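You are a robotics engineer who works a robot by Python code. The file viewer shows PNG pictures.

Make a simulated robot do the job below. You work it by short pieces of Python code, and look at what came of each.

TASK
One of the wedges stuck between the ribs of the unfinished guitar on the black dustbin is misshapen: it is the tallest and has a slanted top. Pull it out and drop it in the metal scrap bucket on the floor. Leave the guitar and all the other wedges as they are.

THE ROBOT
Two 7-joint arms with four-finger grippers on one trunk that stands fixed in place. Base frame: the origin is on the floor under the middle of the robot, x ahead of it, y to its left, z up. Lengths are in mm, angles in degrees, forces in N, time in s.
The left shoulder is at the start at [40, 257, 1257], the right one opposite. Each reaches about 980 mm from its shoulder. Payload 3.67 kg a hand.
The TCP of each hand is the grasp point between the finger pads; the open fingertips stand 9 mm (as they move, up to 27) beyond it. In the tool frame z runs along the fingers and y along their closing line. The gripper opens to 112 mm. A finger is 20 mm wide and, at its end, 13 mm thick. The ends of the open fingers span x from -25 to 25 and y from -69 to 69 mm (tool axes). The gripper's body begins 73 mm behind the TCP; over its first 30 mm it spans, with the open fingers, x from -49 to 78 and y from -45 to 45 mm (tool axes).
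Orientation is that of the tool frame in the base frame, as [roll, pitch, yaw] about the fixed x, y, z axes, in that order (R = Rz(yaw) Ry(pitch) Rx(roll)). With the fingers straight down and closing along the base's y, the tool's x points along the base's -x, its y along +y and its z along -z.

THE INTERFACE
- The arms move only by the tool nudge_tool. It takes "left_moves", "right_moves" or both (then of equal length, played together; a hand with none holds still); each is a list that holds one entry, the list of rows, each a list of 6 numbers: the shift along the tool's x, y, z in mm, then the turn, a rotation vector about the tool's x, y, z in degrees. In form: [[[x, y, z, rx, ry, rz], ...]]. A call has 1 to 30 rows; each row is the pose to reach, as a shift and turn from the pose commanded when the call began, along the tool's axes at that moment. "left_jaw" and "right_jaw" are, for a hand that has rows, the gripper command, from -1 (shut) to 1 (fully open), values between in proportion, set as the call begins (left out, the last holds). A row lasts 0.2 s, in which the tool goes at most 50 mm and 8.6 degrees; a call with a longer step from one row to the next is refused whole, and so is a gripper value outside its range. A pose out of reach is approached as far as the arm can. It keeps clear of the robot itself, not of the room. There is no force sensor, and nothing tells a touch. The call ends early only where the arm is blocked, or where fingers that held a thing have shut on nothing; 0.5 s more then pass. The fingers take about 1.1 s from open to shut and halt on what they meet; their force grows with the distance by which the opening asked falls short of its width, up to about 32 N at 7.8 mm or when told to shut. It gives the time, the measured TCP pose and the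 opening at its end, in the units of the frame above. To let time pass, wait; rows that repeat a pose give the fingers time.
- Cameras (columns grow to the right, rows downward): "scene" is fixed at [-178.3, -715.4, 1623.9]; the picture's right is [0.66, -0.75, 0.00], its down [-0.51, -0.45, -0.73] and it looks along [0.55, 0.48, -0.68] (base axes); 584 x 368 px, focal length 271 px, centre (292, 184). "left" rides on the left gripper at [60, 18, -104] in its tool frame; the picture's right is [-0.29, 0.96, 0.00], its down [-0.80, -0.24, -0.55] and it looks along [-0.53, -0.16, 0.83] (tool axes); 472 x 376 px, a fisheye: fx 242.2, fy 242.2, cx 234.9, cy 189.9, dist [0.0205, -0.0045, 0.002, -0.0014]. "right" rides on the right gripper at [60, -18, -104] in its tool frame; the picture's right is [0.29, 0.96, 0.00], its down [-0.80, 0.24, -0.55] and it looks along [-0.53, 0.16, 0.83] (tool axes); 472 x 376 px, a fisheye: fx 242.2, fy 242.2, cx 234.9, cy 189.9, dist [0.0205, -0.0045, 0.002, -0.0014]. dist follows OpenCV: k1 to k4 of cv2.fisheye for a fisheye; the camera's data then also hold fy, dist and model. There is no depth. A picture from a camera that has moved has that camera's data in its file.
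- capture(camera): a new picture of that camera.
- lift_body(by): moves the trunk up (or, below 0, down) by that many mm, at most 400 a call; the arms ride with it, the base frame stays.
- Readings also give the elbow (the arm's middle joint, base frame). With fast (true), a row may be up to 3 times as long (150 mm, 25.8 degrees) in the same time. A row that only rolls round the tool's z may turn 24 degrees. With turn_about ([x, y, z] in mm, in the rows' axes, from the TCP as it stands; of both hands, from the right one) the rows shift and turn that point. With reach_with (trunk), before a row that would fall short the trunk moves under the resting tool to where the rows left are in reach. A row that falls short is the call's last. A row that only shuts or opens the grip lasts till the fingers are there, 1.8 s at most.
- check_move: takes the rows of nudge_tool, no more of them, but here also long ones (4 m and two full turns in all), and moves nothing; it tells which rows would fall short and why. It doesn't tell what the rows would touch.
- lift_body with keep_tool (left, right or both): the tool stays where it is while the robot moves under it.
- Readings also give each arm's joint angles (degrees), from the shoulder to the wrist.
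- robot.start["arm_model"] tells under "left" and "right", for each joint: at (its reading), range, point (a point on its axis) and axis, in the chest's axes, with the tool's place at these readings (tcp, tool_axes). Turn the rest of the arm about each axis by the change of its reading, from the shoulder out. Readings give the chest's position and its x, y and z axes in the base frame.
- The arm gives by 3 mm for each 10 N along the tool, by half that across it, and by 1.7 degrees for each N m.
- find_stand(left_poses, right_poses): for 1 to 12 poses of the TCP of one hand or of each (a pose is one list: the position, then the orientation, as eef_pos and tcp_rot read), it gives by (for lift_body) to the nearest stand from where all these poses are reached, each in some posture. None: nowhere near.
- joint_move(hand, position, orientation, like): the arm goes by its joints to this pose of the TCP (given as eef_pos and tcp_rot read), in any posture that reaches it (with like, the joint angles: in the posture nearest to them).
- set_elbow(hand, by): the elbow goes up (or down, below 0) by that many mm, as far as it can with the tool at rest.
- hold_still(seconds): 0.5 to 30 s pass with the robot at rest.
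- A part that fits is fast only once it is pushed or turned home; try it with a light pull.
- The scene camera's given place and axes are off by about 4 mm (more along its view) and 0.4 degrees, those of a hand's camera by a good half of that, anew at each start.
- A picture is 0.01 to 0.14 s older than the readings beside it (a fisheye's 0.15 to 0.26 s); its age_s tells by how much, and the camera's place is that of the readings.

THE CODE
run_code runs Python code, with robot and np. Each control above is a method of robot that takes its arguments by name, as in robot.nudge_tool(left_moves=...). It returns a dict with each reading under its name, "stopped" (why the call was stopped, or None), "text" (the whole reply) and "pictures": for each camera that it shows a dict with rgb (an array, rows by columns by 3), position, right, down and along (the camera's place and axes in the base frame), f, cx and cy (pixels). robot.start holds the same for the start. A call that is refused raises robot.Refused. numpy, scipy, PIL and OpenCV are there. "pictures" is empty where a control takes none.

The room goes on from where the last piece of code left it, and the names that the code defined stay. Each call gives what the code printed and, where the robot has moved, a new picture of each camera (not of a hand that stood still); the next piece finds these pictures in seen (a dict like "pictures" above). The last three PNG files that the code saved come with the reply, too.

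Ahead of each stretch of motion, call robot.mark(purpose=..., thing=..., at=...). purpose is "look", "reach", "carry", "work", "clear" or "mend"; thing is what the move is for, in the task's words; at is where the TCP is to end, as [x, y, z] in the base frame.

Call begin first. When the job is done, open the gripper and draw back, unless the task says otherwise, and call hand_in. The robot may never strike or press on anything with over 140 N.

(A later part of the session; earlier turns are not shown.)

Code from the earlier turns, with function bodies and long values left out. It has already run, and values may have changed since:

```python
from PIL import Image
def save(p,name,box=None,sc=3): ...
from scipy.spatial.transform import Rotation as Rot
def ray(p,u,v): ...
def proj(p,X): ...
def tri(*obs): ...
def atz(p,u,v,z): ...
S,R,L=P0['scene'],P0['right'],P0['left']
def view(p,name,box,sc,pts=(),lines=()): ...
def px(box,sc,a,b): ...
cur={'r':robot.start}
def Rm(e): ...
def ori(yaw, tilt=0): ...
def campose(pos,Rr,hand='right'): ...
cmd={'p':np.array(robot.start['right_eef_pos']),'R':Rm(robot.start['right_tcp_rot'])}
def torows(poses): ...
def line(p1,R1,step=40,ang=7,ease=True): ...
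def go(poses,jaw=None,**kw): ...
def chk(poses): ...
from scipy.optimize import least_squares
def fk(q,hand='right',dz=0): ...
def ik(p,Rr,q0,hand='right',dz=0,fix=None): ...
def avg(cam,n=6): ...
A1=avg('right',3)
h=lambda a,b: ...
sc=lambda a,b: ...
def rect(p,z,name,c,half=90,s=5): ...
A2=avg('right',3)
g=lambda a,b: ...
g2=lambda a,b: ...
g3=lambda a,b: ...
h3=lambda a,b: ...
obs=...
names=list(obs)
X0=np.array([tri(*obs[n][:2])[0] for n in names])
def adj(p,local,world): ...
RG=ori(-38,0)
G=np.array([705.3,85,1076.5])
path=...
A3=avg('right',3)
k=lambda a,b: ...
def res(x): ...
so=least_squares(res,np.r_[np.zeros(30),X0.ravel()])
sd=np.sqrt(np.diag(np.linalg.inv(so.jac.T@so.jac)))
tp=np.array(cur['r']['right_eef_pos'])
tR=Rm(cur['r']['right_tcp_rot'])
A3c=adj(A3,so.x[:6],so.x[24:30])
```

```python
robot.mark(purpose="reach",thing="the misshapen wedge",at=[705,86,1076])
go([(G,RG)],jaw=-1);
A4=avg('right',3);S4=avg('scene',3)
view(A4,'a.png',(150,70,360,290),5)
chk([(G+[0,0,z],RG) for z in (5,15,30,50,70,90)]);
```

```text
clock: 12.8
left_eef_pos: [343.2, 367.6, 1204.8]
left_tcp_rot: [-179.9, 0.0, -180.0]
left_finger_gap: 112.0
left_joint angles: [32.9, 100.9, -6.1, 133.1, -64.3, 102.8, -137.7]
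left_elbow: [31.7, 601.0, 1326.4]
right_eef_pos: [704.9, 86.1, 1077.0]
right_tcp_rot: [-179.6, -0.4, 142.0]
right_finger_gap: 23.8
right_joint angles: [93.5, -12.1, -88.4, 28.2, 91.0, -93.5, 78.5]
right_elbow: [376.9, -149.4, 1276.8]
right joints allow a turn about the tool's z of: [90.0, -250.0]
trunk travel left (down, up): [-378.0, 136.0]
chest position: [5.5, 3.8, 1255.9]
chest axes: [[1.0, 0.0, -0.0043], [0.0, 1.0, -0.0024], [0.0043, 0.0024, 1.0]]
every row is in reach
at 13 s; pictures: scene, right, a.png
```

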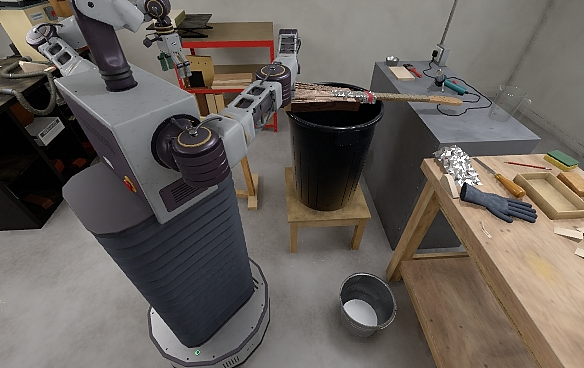

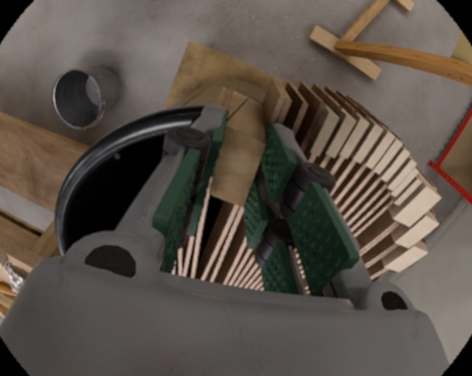

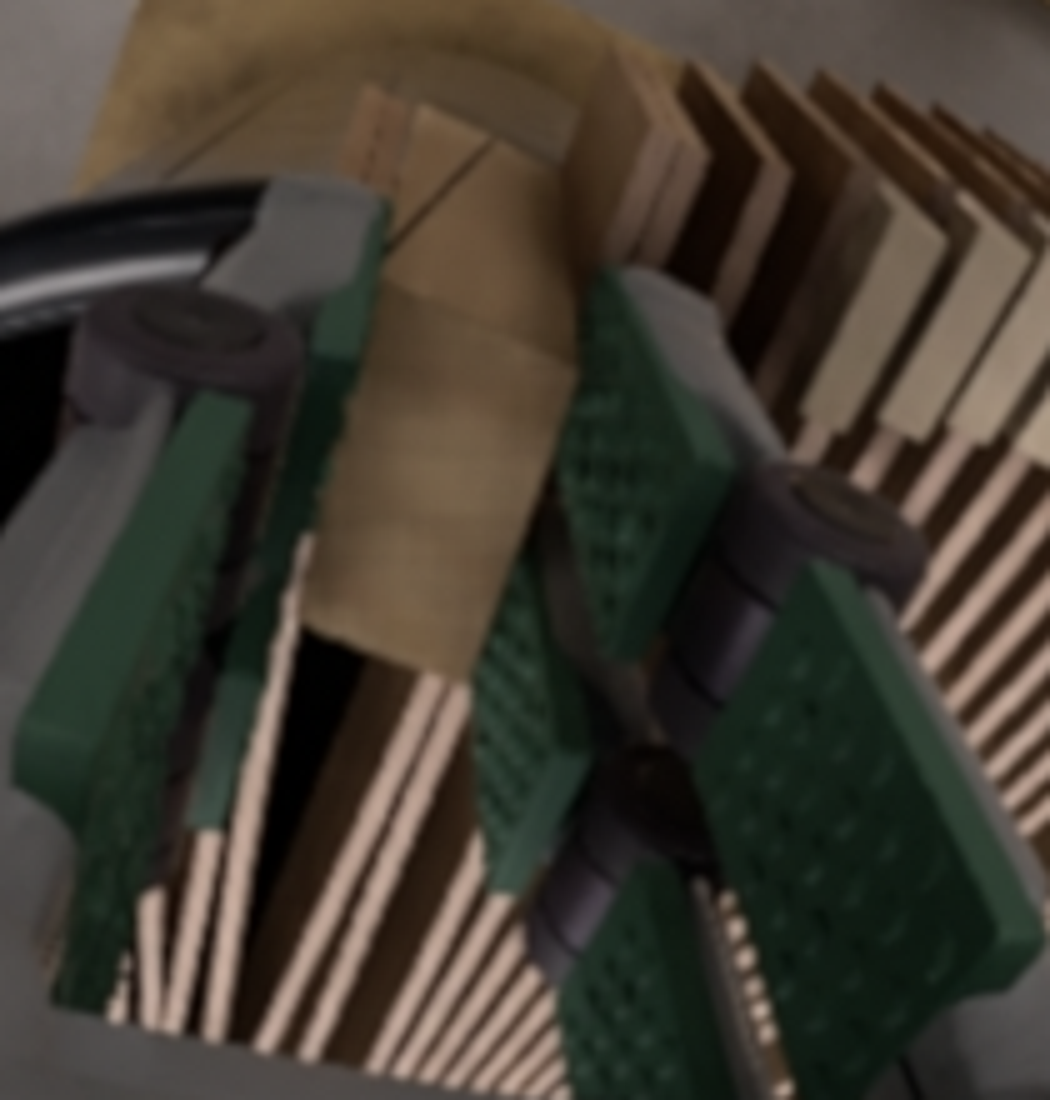

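```python
robot.mark(purpose="work",thing="the misshapen wedge",at=[705,85,1160])
go([(G+[0,0,z],RG) for z in (2,5,8,12,16,19)]);
A5=avg('right',3);S5=avg('scene',3)
XX=dict(zip(names,so.x[30:].reshape(-1,3)))
view(adj(A5,so.x[:6],np.zeros(6)),'a.png',(150,60,450,290),4,[XX[n] for n in ('r2','r2b','r3','s1','s2','w1A','w1D','w2A','w2D','w3')])
Image.fromarray(np.vstack([S4['rgb'][70:130,270:480],S5['rgb'][70:130,270:480]])).resize((1260,720),Image.BICUBIC).save('b.png')
```

```text
clock: 14.4
left_eef_pos: [343.2, 367.7, 1204.7]
left_tcp_rot: [-179.9, 0.0, -180.0]
left_finger_gap: 112.0
left_joint angles: [32.9, 100.9, -6.1, 133.1, -64.3, 102.8, -137.7]
left_elbow: [31.7, 601.0, 1326.4]
right_eef_pos: [706.5, 84.3, 1095.8]
right_tcp_rot: [-179.8, -0.3, 141.8]
right_finger_gap: 23.8
right_joint angles: [94.8, -12.4, -87.4, 27.5, 91.0, -94.9, 78.2]
right_elbow: [375.2, -149.8, 1286.7]
right joints allow a turn about the tool's z of: [90.0, -250.0]
trunk travel left (down, up): [-378.0, 136.0]
chest position: [5.5, 3.9, 1255.9]
chest axes: [[1.0, 0.0, -0.0044], [0.0, 1.0, -0.0025], [0.0044, 0.0025, 1.0]]
at 14 s; pictures: scene, right, a.png, b.png
```

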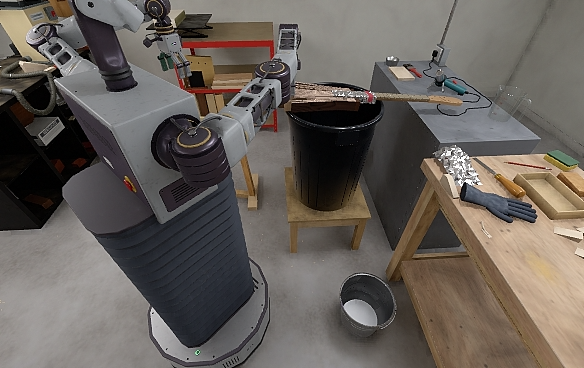

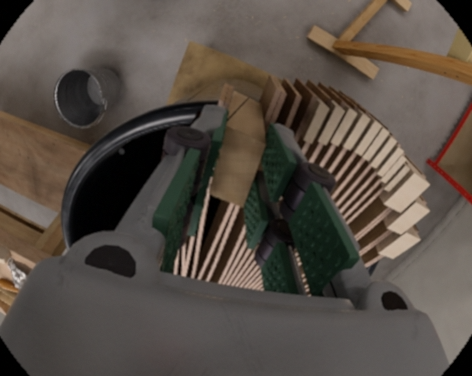

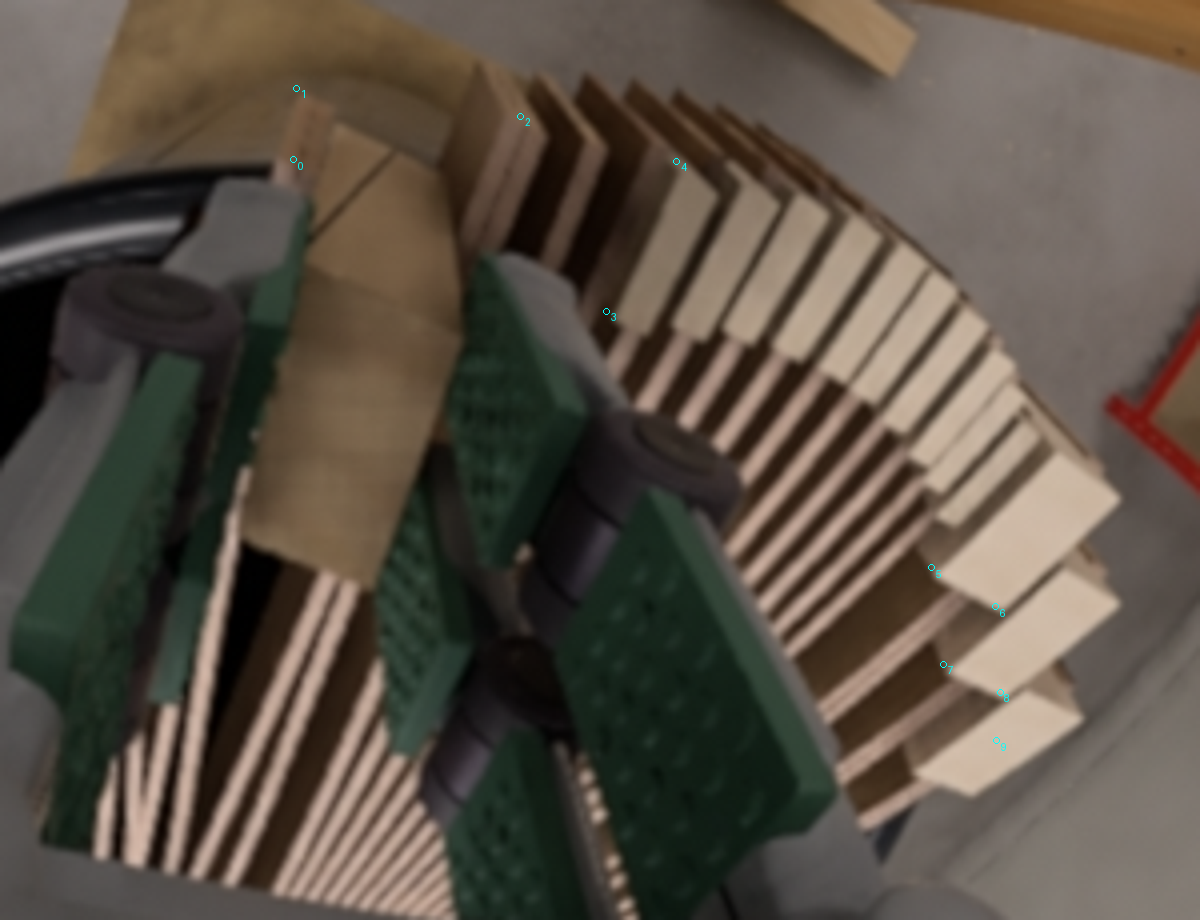

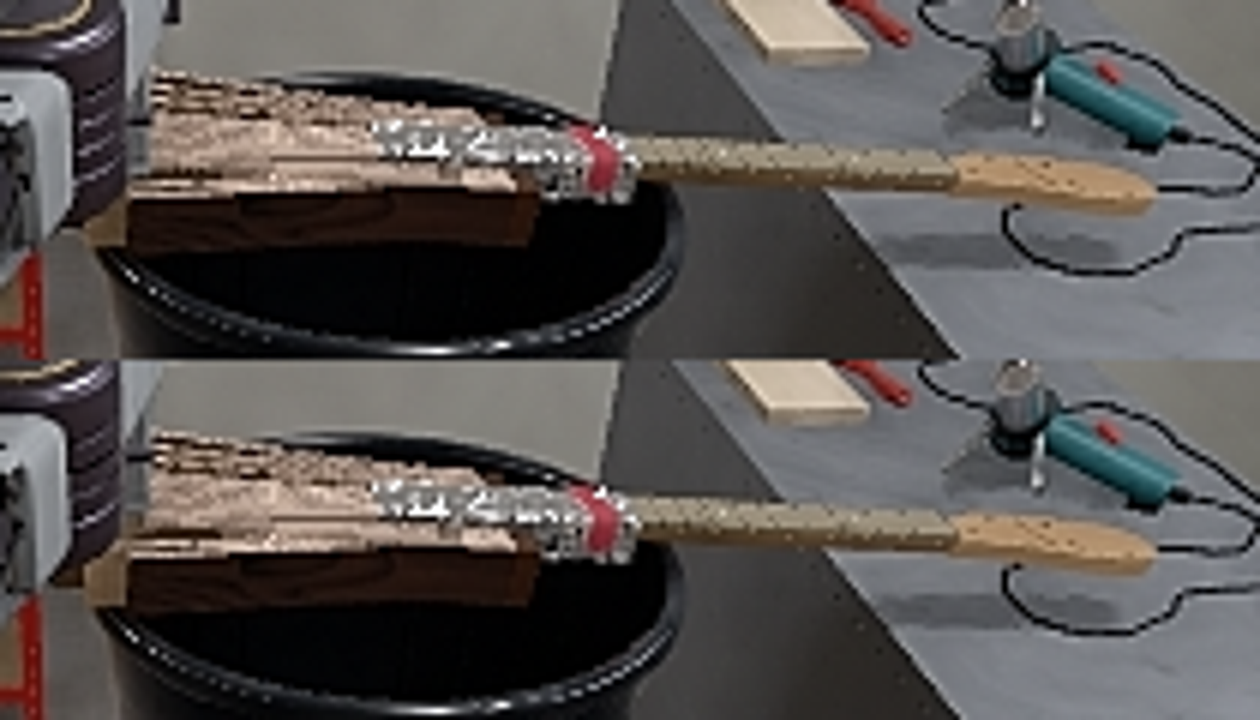

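```python
tp=np.array(cur['r']['right_eef_pos']);tR=Rm(cur['r']['right_tcp_rot'])
A5c=adj(A5,so.x[:6],np.zeros(6))
for uv,x in (((335,122),20),((440,168),17)):
    o,d=ray(A5c,*px((150,60),4,*uv));o=tR.inv().apply(o-tp);d=tR.inv().apply(d);print('wedge bottom',(o+d*(x-o[0])/d[0]).round(1))
th=np.radians(np.arange(0,360,20))
circ=lambda c,r:[np.array(c)+[r*np.cos(t),r*np.sin(t),0] for t in th]
print(tri((S,367.5,301),(R,185.3,85.5),(L,79.5,160.5),(A2,88,100)))
c=tri((S,367.5,301),(R,185.3,85.5),(L,79.5,160.5),(A2,88,100))[0]
view(S5,'a.png',(270,70,500,350),4,circ(c,130)+circ([855,-20,995],225))
view(A2,'b.png',(30,40,150,160),7,circ(c,130))
view(R,'c.png',(130,30,250,150),7,circ(c,130))
print('black bench foot',atz(S,62,228,0),'trestle foot',atz(S,253,208,0),'stool feet',atz(S,294,252,0),atz(S,356,249,0))
```

```text
wedge bottom [ 20.   -8.  129.6]
wedge bottom [ 17.   19.  127.8]
(array([ 523.5, -602.4,  237. ]), [8.7, 3.8, 1.4, 6.0])
black bench foot [-369.6 1405.2    0. ] trestle foot [709.3 481.5   0. ] stool feet [619.1 -32.3   0. ] [ 923.1 -341.4   -0. ]
at 14 s; pictures: a.png, b.png, c.png
```

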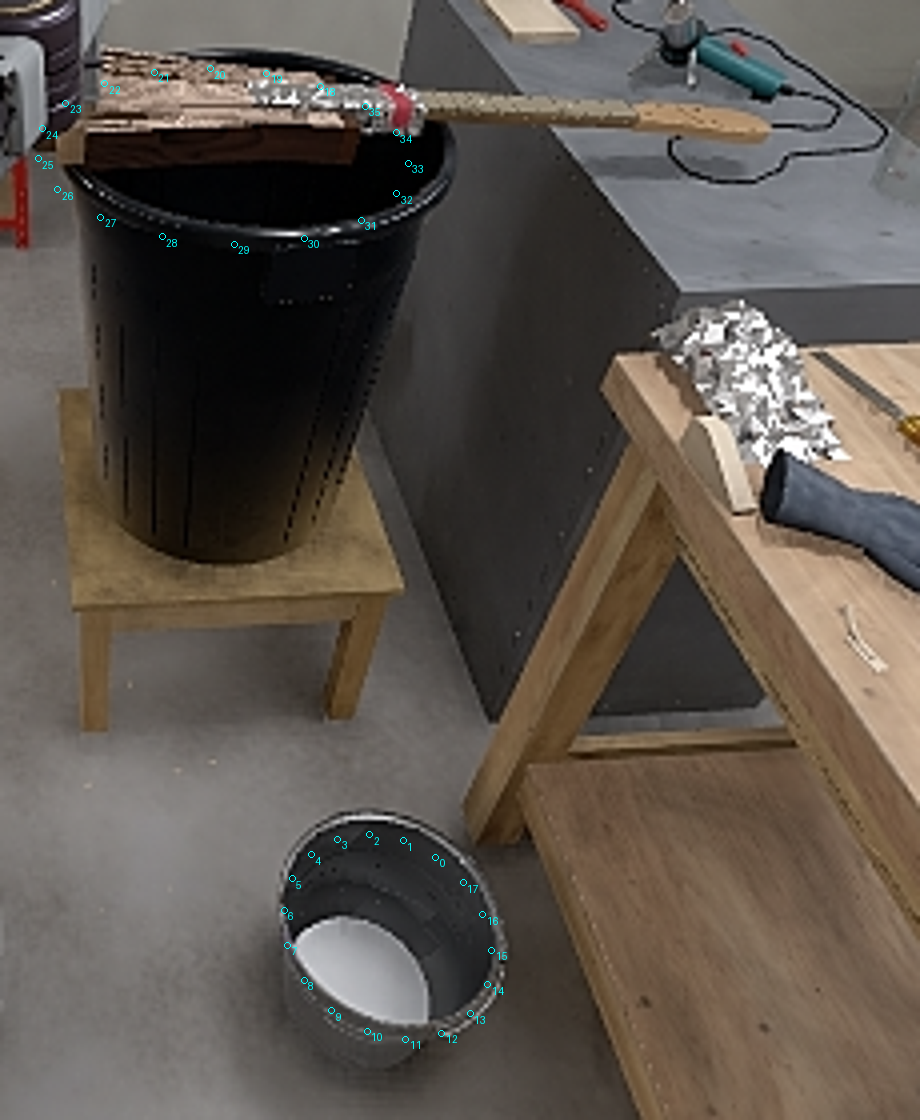

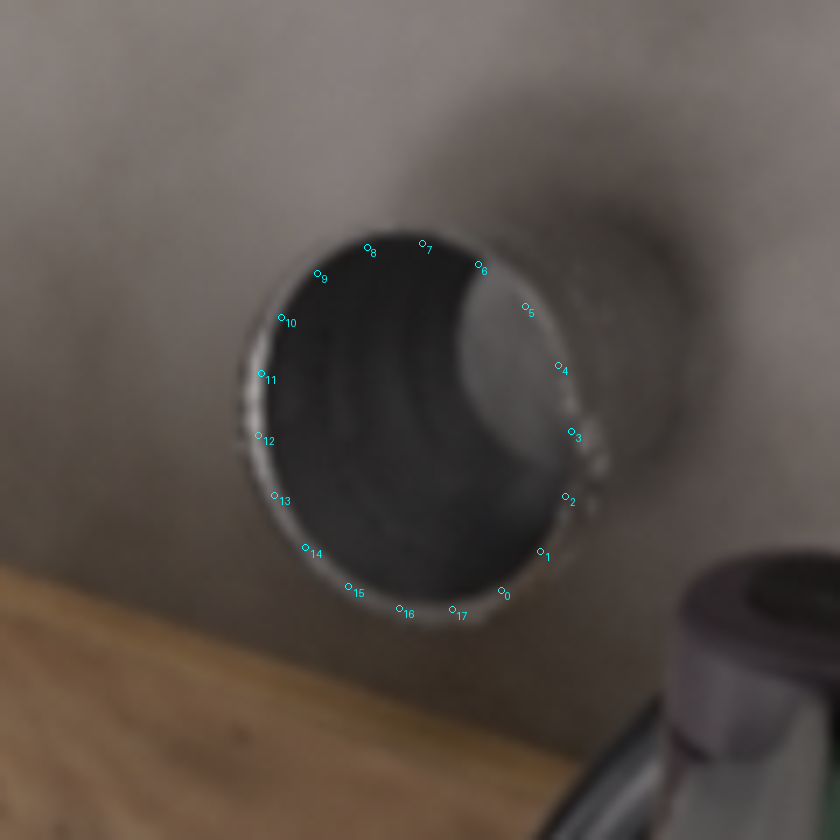

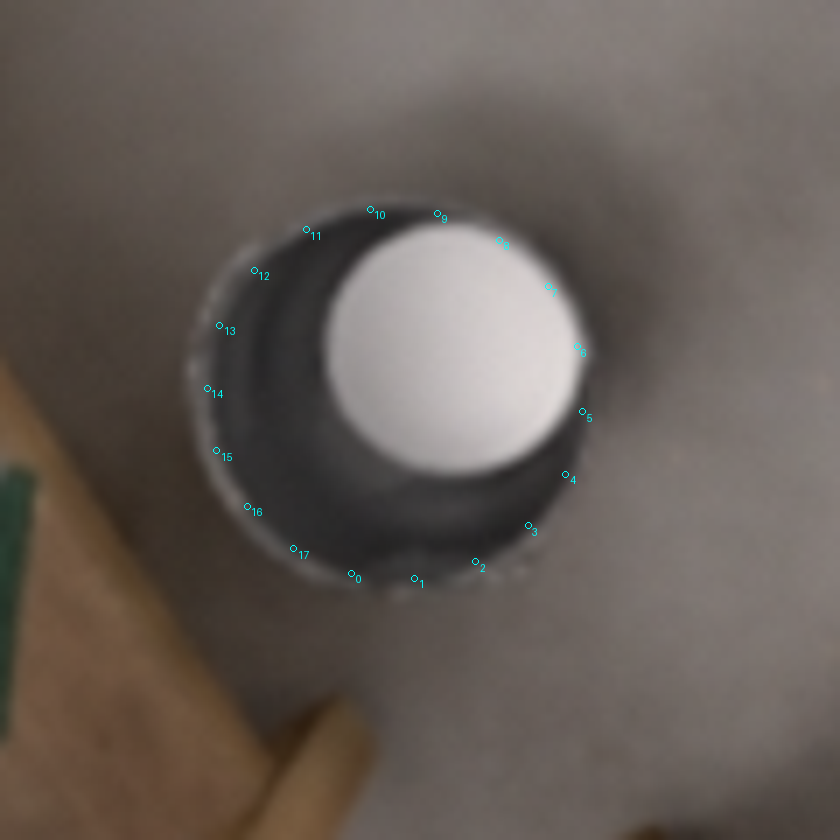

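```python
print(tri(h(492,200),g3(535,215),k(555,165)))
print(tri(g3(285,110),k(410,98)),tri(g3(412,168),k(490,137)),tri(g3(535,215),k(555,165)))
B_=XX['B'];C_=XX['C']
im=A1['rgb'];A1b=dict(adj(A1,so.x[:6],so.x[6:12]));A1b['rgb']=np.clip((im.astype(float)-40)*2.2,0,255).astype(np.uint8)
view(A1b,'a.png',(255,120,300,190),14,[B_-[0,0,z] for z in (0,40,66,90,115)]+[C_-[0,0,z] for z in (0,40,66,90,115)])
chk([(G+[0,0,z],RG) for z in (30,50,70,90,100,110,120,130)]);
```

```text
(array([692.5, 111.7, 990.8]), [0.1, 0.6, 0.7])
(array([ 667.1,   97.6, 1041.2]), [1.1, 1.1]) (array([ 678.4,  104. , 1021.6]), [0.7, 0.7]) (array([ 684.8,  110.9, 1022.5]), [0.8, 0.8])
right hand would fall short: row 4, 5, 6, 7, 8 (row 4: the arm is stretched; short by 6.0 mm and 0.0 degrees; the last pose is in reach with the trunk moved by 50.0 mm; with reach_with the robot looks for a place from which the rows are in reach)
at 14 s; pictures: scene, a.png
```

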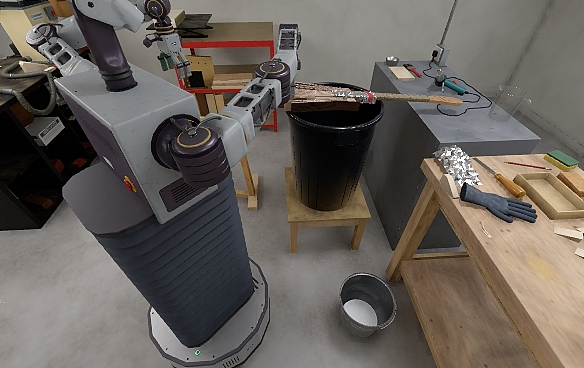

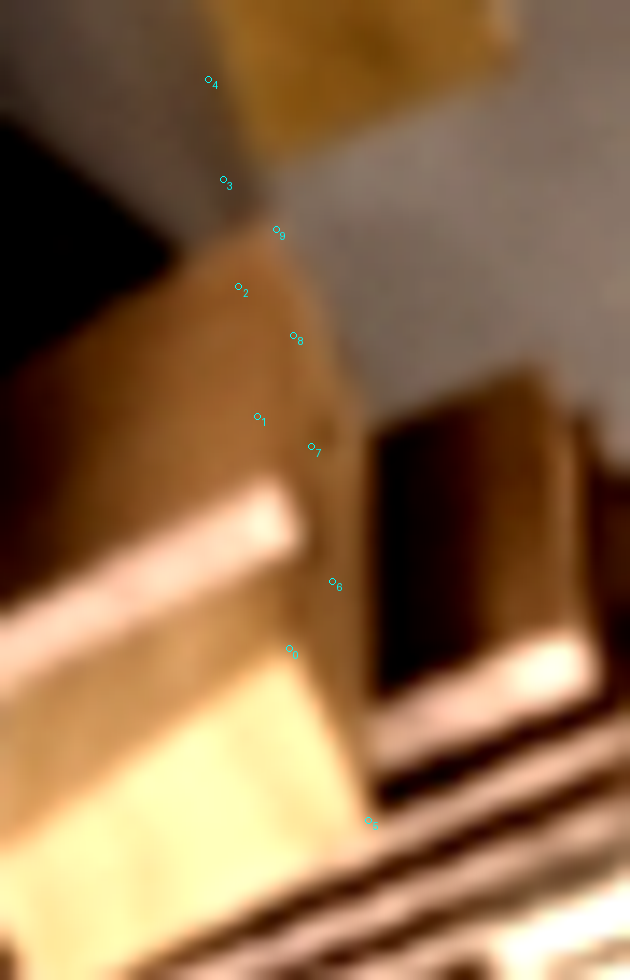

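```python
robot.mark(purpose="work",thing="the misshapen wedge",at=[704,85,1145])
go([(G+[-0.7,0.5,z],RG) for z in (25,33,42,52,61,68)]);
A6=avg('right',3);S6=avg('scene',3)
view(adj(A6,so.x[:6],np.zeros(6)),'a.png',(150,60,450,290),4,[XX[n] for n in ('r2','r2b','r3','s1','s2','w1A','w1D','w2A','w2D','w3')])
Image.fromarray(np.vstack([S4['rgb'][70:130,270:480],S6['rgb'][70:130,270:480]])).resize((1260,720),Image.BICUBIC).save('b.png')
from scipy.interpolate import PchipInterpolator
def spline(pts,n,e=0.5):
    pts=np.array(pts,float);s=np.r_[0,np.cumsum(np.linalg.norm(np.diff(pts,axis=0),axis=1))]
    t=np.arange(1,n+1)/n;t=t-e*np.sin(2*np.pi*t)/(2*np.pi)
    return PchipInterpolator(s,pts)(t*s[-1])
cp=spline([cmd['p'],[688,72,1156],[650,32,1160],[570,-90,1135],[505,-290,1030],[495,-470,865],[515,-570,720],[523,-598,630]],30,0.35)
print(cp.round(0),np.linalg.norm(np.diff(cp,axis=0),axis=1).max())
chk([(p,RG) for p in cp]);
```

```text
clock: 16.8
left_eef_pos: [343.1, 367.7, 1204.8]
left_tcp_rot: [-179.9, 0.0, -180.0]
left_finger_gap: 112.0
left_joint angles: [32.8, 100.9, -6.1, 133.1, -64.3, 102.8, -137.7]
left_elbow: [31.7, 601.0, 1326.4]
right_eef_pos: [704.8, 86.4, 1145.6]
right_tcp_rot: [-179.9, 0.1, 141.9]
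right_finger_gap: 23.8
right_joint angles: [98.7, -15.5, -85.1, 21.8, 90.6, -98.5, 75.7]
right_elbow: [367.5, -130.2, 1311.7]
right joints allow a turn about the tool's z of: [90.0, -240.0]
trunk travel left (down, up): [-378.0, 136.0]
chest position: [5.3, 3.9, 1255.9]
chest axes: [[1.0, 0.0, -0.0043], [0.0, 1.0, -0.0024], [0.0043, 0.0024, 1.0]]
[[ 690.   74. 1155.]
 [ 675.   59. 1158.]
 [ 659.   43. 1160.]
 [ 644.   24. 1160.]
 [ 628.    3. 1158.]
 [ 611.  -20. 1154.]
 [ 594.  -45. 1148.]
 [ 579.  -73. 1140.]
 [ 565. -102. 1131.]
 [ 551. -134. 1119.]
 [ 537. -168. 1104.]
 [ 524. -204. 1084.]
 [ 514. -240. 1063.]
 [ 507. -276. 1039.]
 [ 503. -311. 1015.]
 [ 500. -346.  988.]
 [ 498. -379.  959.]
 [ 496. -410.  929.]
 [ 495. -439.  900.]
 [ 495. -465.  870.]
 [ 496. -489.  842.]
 [ 500. -511.  815.]
 [ 504. -531.  788.]
 [ 509. -548.  763.]
 [ 513. -561.  739.]
 [ 515. -572.  716.]
 [ 518. -580.  694.]
 [ 520. -587.  672.]
 [ 521. -593.  651.]
 [ 523. -598.  630.]] 44.0929395549231
every row is in reach
at 17 s; pictures: scene, right, a.png, b.png
```

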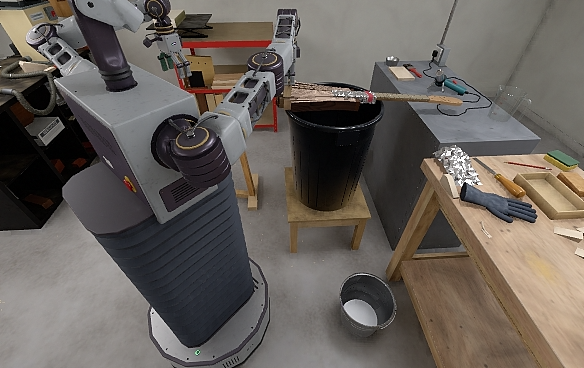

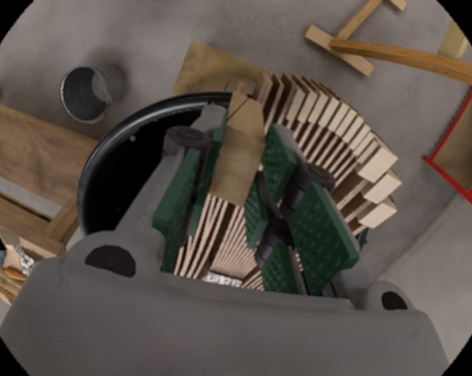

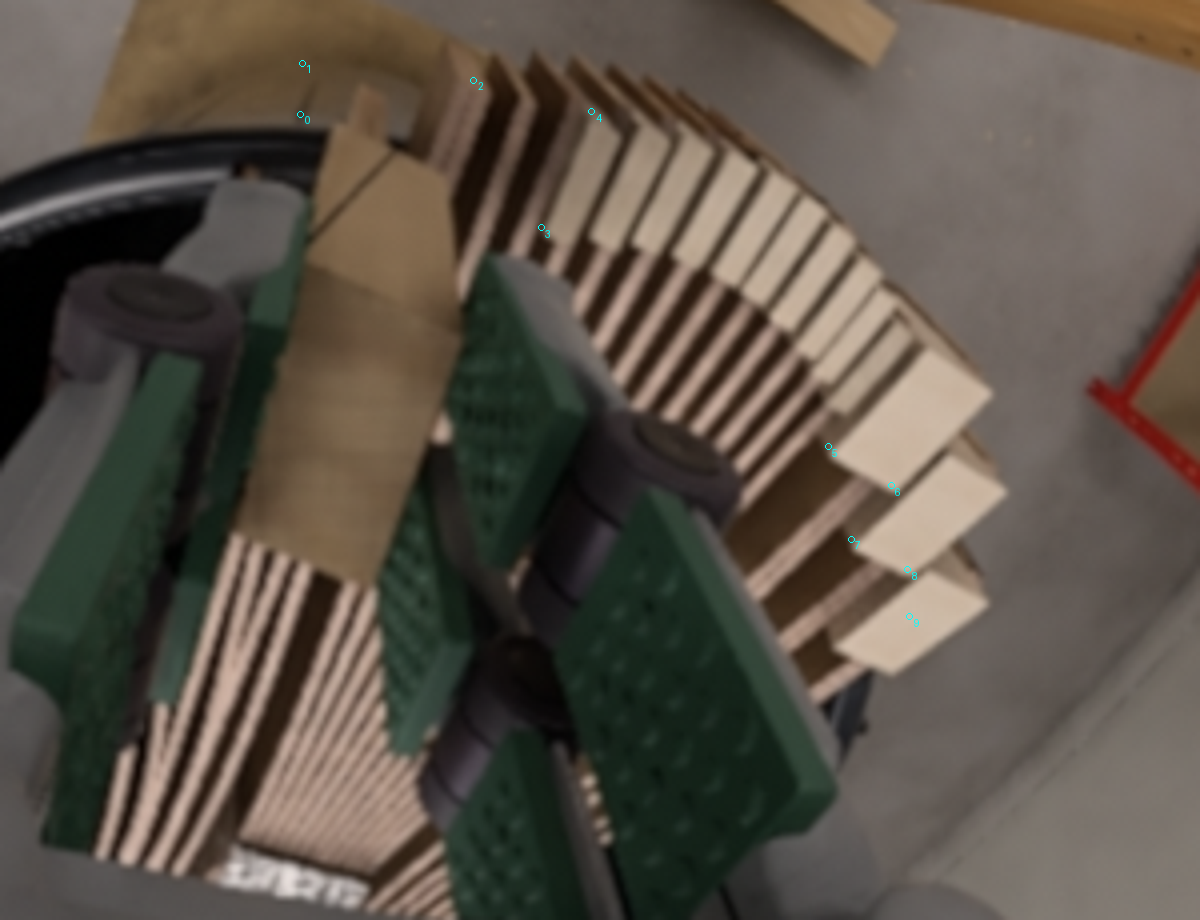

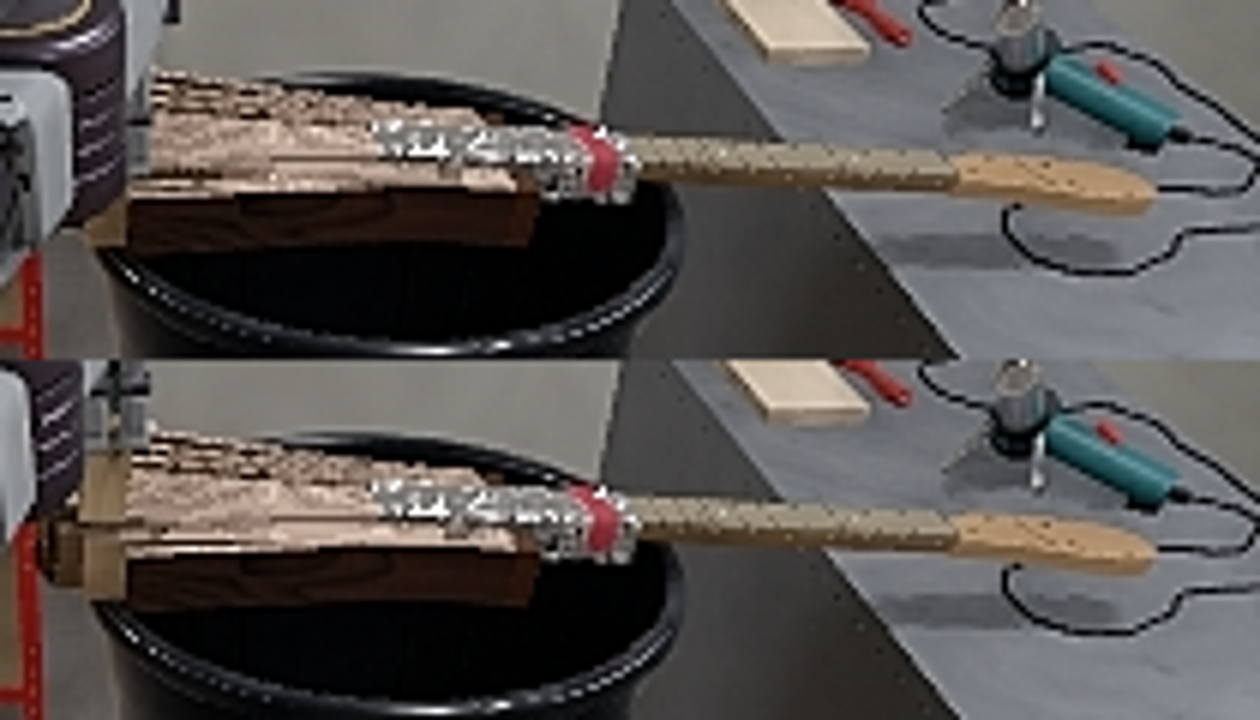

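```python
robot.mark(purpose="carry",thing="the misshapen wedge, to the metal scrap bucket",at=[523,-598,280])
go([(p,RG) for p in cp]);
A7=avg('right',2);S7=avg('scene',3)
view(A7,'a.png',(0,0,472,376),2,circ([527,-602,245],135)+[[523,-598,245],[523,-598,10]])
view(S7,'b.png',(220,50,520,368),3.5)
```

```text
clock: 24.1
left_eef_pos: [344.1, 365.0, 1204.1]
left_tcp_rot: [-180.0, 0.0, -180.0]
left_finger_gap: 112.0
left_joint angles: [32.9, 100.6, -6.2, 132.8, -64.5, 102.9, -137.9]
left_elbow: [33.3, 605.0, 1323.3]
right_eef_pos: [523.1, -598.3, 628.8]
right_tcp_rot: [-180.0, 0.1, 141.9]
right_finger_gap: 23.8
right_joint angles: [55.1, 53.8, -100.3, 48.0, 101.7, -47.5, 29.7]
right_elbow: [229.0, -521.8, 1118.5]
right joints allow a turn about the tool's z of: [140.0, -200.0]
trunk travel left (down, up): [-378.0, 136.0]
chest position: [4.3, 0.2, 1255.6]
chest axes: [[1.0, 0.0, -0.0034], [0.0, 1.0, 0.0003], [0.0034, -0.0003, 1.0]]
at 24 s; pictures: scene, right, a.png, b.png
```

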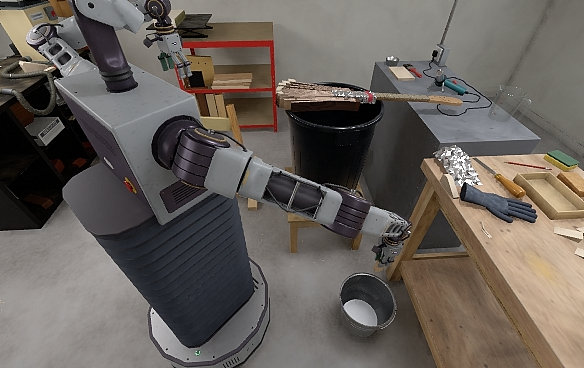

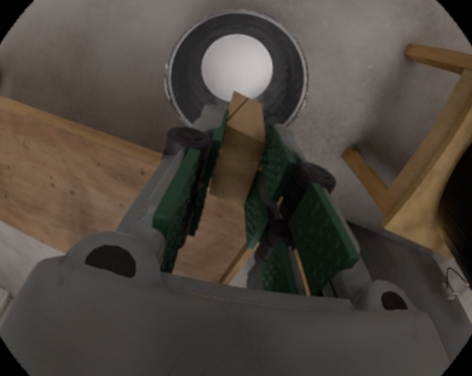

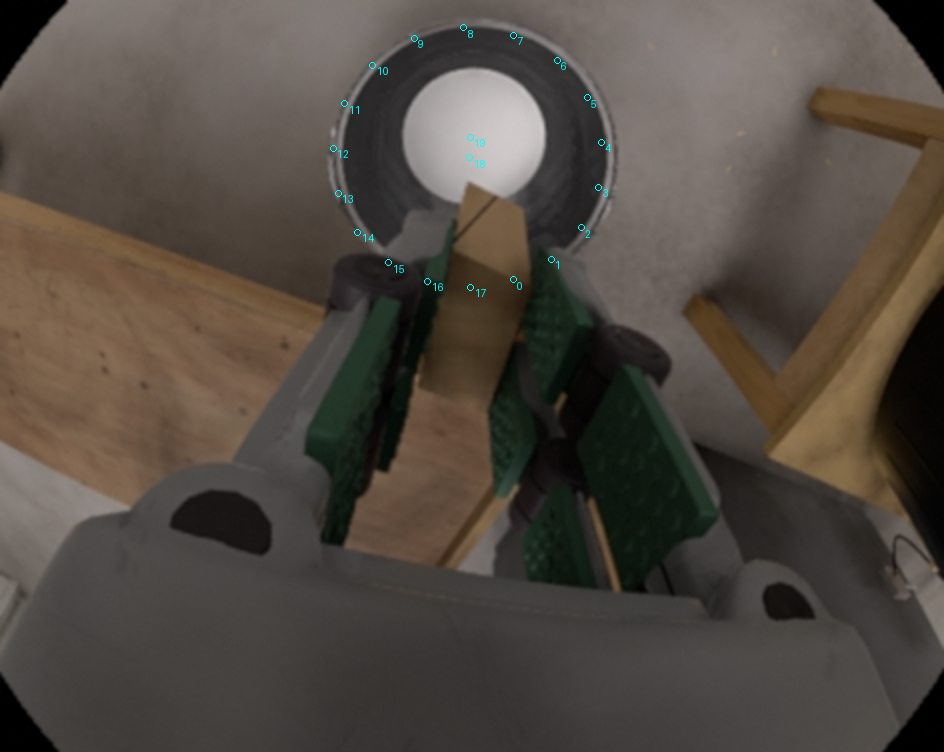

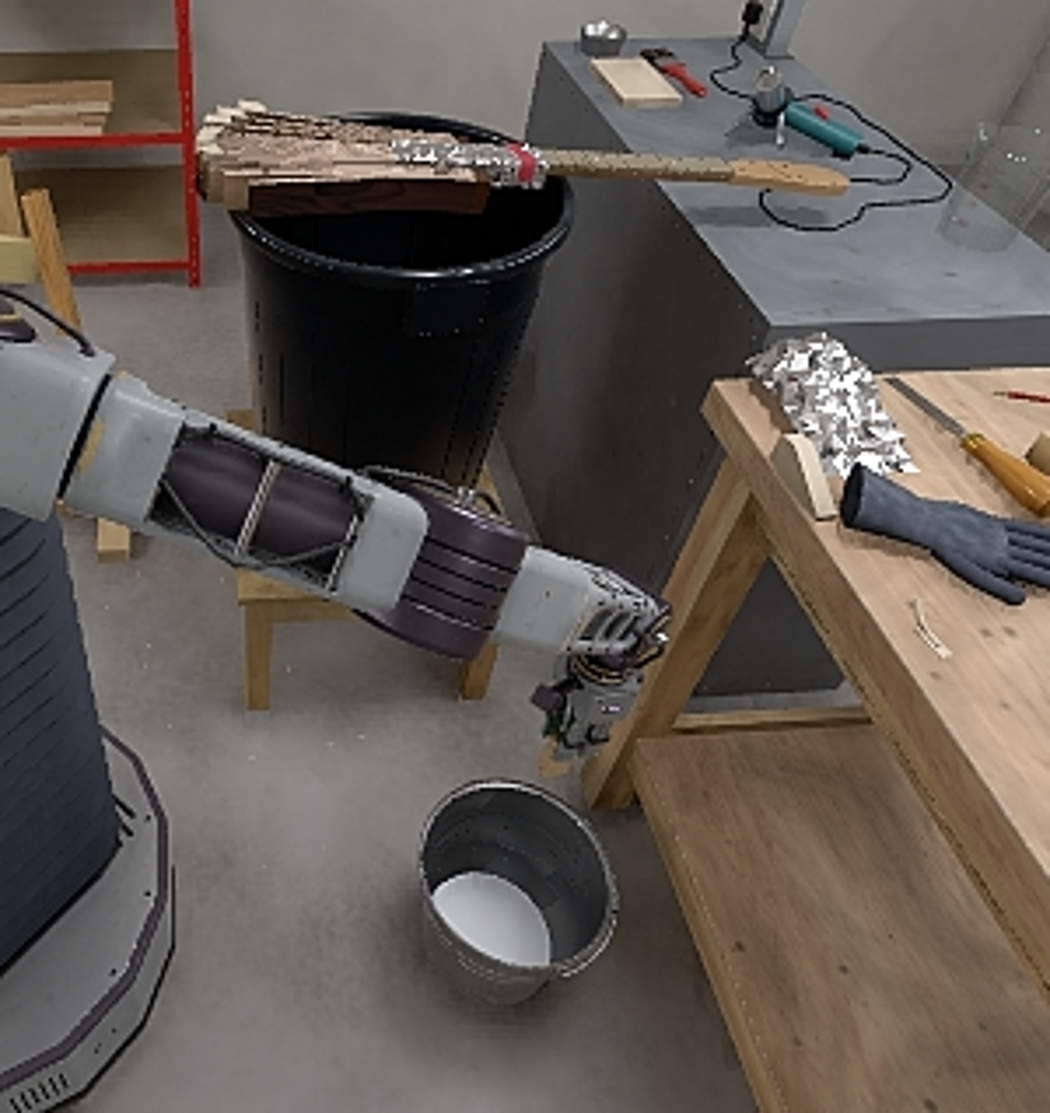

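```python
robot.mark(purpose="carry",thing="the misshapen wedge, to the metal scrap bucket",at=[523,-598,280])
r=robot.lift_body(by=-350);print(r['text']);cur['r']=r
cmd['p']=np.array(r['right_eef_pos']);cmd['R']=Rm(r['right_tcp_rot'])
```

```text
clock: 29.1
left_eef_pos: [343.8, 364.3, 855.3]
left_tcp_rot: [-180.0, 0.0, -180.0]
left_finger_gap: 112.0
left_joint angles: [32.1, 100.8, -5.5, 132.6, -64.5, 102.8, -138.0]
left_elbow: [33.8, 600.6, 978.0]
right_eef_pos: [523.3, -596.2, 280.7]
right_tcp_rot: [-180.0, 0.1, 141.9]
right_finger_gap: 23.7
right_joint angles: [55.9, 53.5, -101.8, 47.6, 103.0, -47.2, 29.4]
right_elbow: [229.3, -518.8, 773.1]
trunk travel left (down, up): [-28.0, 486.0]
chest position: [2.5, -0.1, 906.1]
chest axes: [[1.0, 0.0, -0.0033], [0.0, 1.0, 0.0004], [0.0033, -0.0004, 1.0]]
at 29 s; pictures: scene, right, left
```

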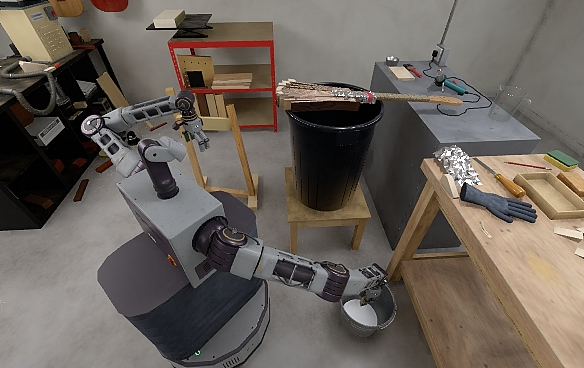

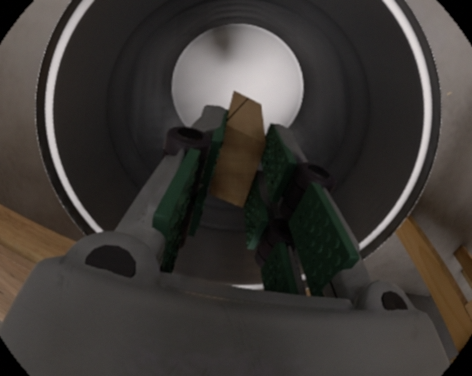

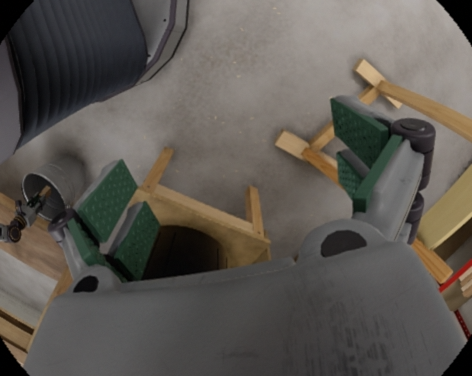

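```python
E=cmd['p']+[-45,45,220]
robot.mark(purpose="clear",thing="the misshapen wedge, in the metal scrap bucket",at=[float(x) for x in E])
go([(cmd['p'],cmd['R'])],jaw=1);
go(line(E,cmd['R']));
A8=avg('right',2);S8=avg('scene',4)
view(A8,'a.png',(120,0,350,200),4)
Image.fromarray(np.vstack([S['rgb'][72:120,270:330],S8['rgb'][72:120,270:330]])).resize((720,1152),Image.BICUBIC).save('b.png')
```

```text
clock: 30.1
left_eef_pos: [343.4, 365.7, 854.4]
left_tcp_rot: [-180.0, 0.0, -180.0]
left_finger_gap: 112.0
left_joint angles: [32.1, 100.8, -5.6, 132.7, -64.6, 102.7, -138.0]
left_elbow: [33.8, 600.6, 978.0]
right_eef_pos: [523.8, -596.9, 280.7]
right_tcp_rot: [-180.0, -0.1, 141.9]
right_finger_gap: 112.0
right_joint angles: [55.8, 53.3, -101.6, 47.3, 103.1, -47.4, 29.2]
right_elbow: [229.2, -517.4, 770.5]
right joints allow a turn about the tool's z of: [140.0, -200.0]
trunk travel left (down, up): [-28.0, 486.0]
chest position: [2.5, 0.0, 906.1]
chest axes: [[1.0, 0.0, -0.0033], [0.0, 1.0, 0.0003], [0.0033, -0.0003, 1.0]]
clock: 32.3
left_eef_pos: [343.4, 365.7, 854.2]
left_tcp_rot: [-180.0, 0.0, -180.0]
left_finger_gap: 112.0
left_joint angles: [32.2, 100.7, -5.9, 132.7, -64.7, 102.7, -138.0]
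left_elbow: [36.6, 603.6, 975.9]
right_eef_pos: [475.8, -551.1, 501.6]
right_tcp_rot: [-180.0, -0.1, 141.9]
right_finger_gap: 112.0
right_joint angles: [75.5, 83.0, -99.0, 94.9, 86.0, -66.7, 51.0]
right_elbow: [110.9, -600.0, 881.5]
right joints allow a turn about the tool's z of: [120.0, -220.0]
trunk travel left (down, up): [-28.0, 486.0]
chest position: [3.6, -0.5, 906.8]
chest axes: [[1.0, 0.0, -0.003], [0.0, 1.0, 0.0005], [0.003, -0.0005, 1.0]]
at 32 s; pictures: scene, right, a.png, b.png
```

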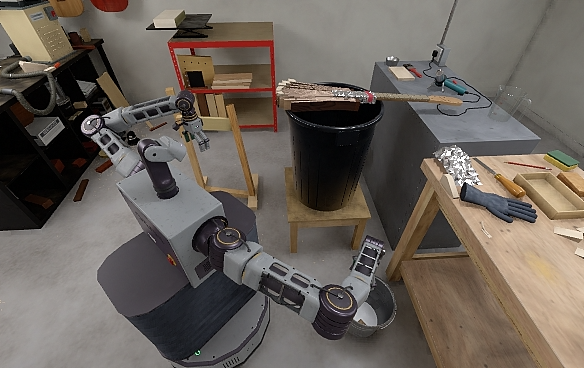

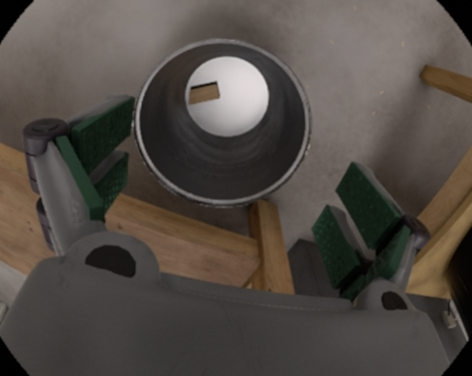

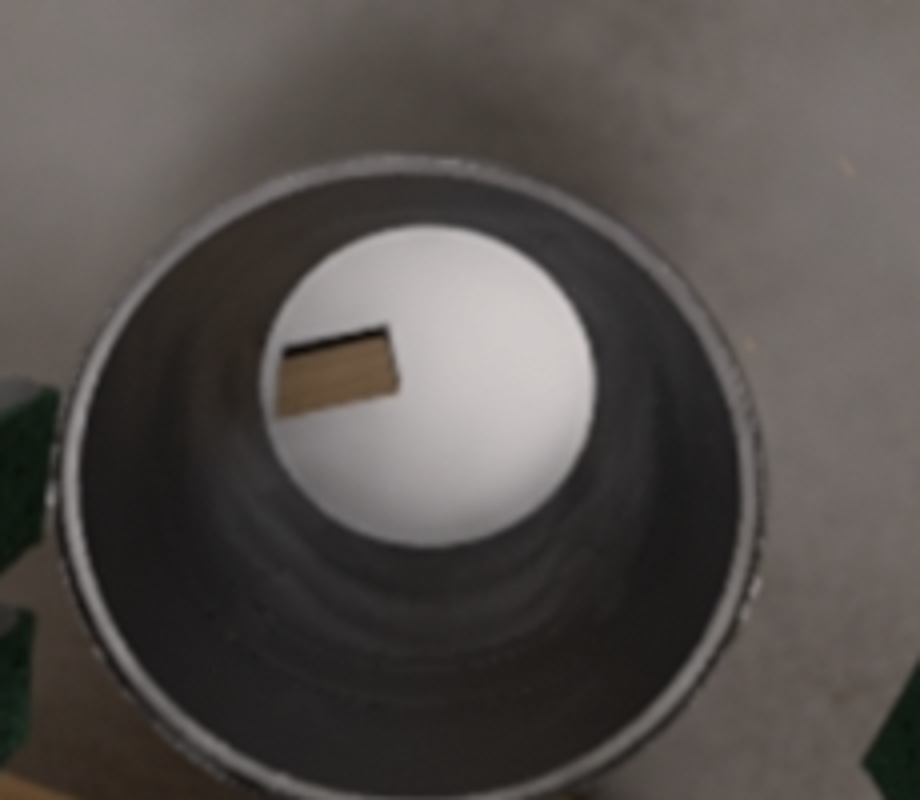

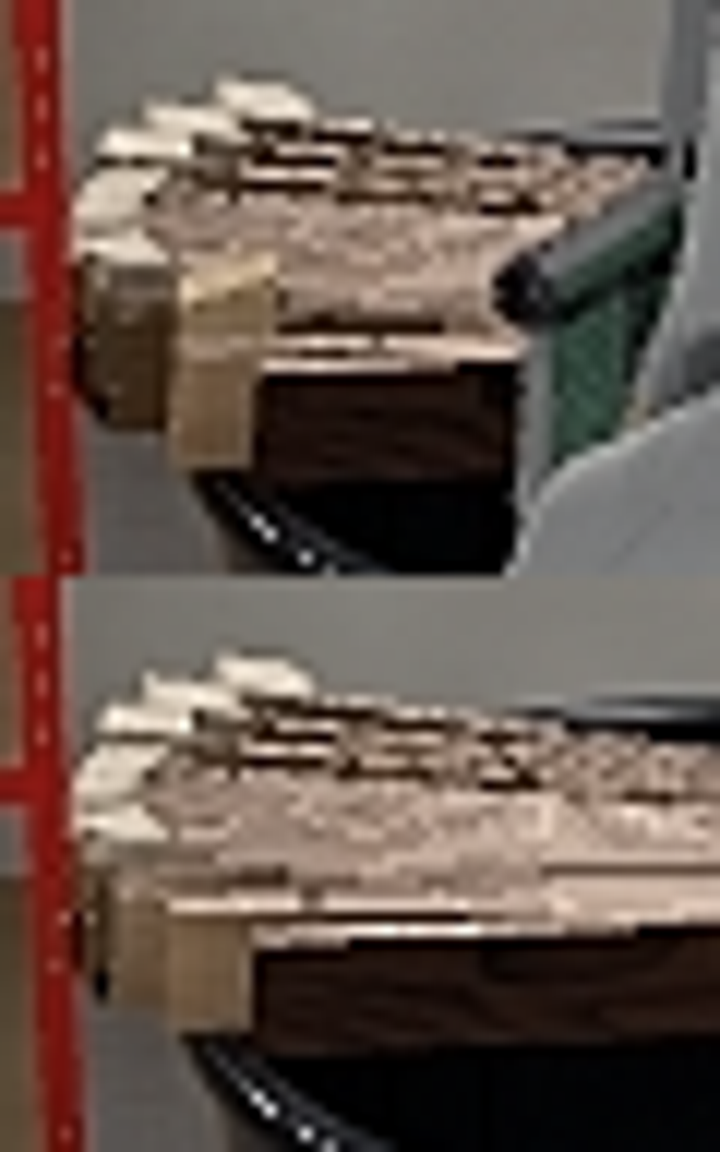

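Request:
hand_in()

```text
Handed in.
```

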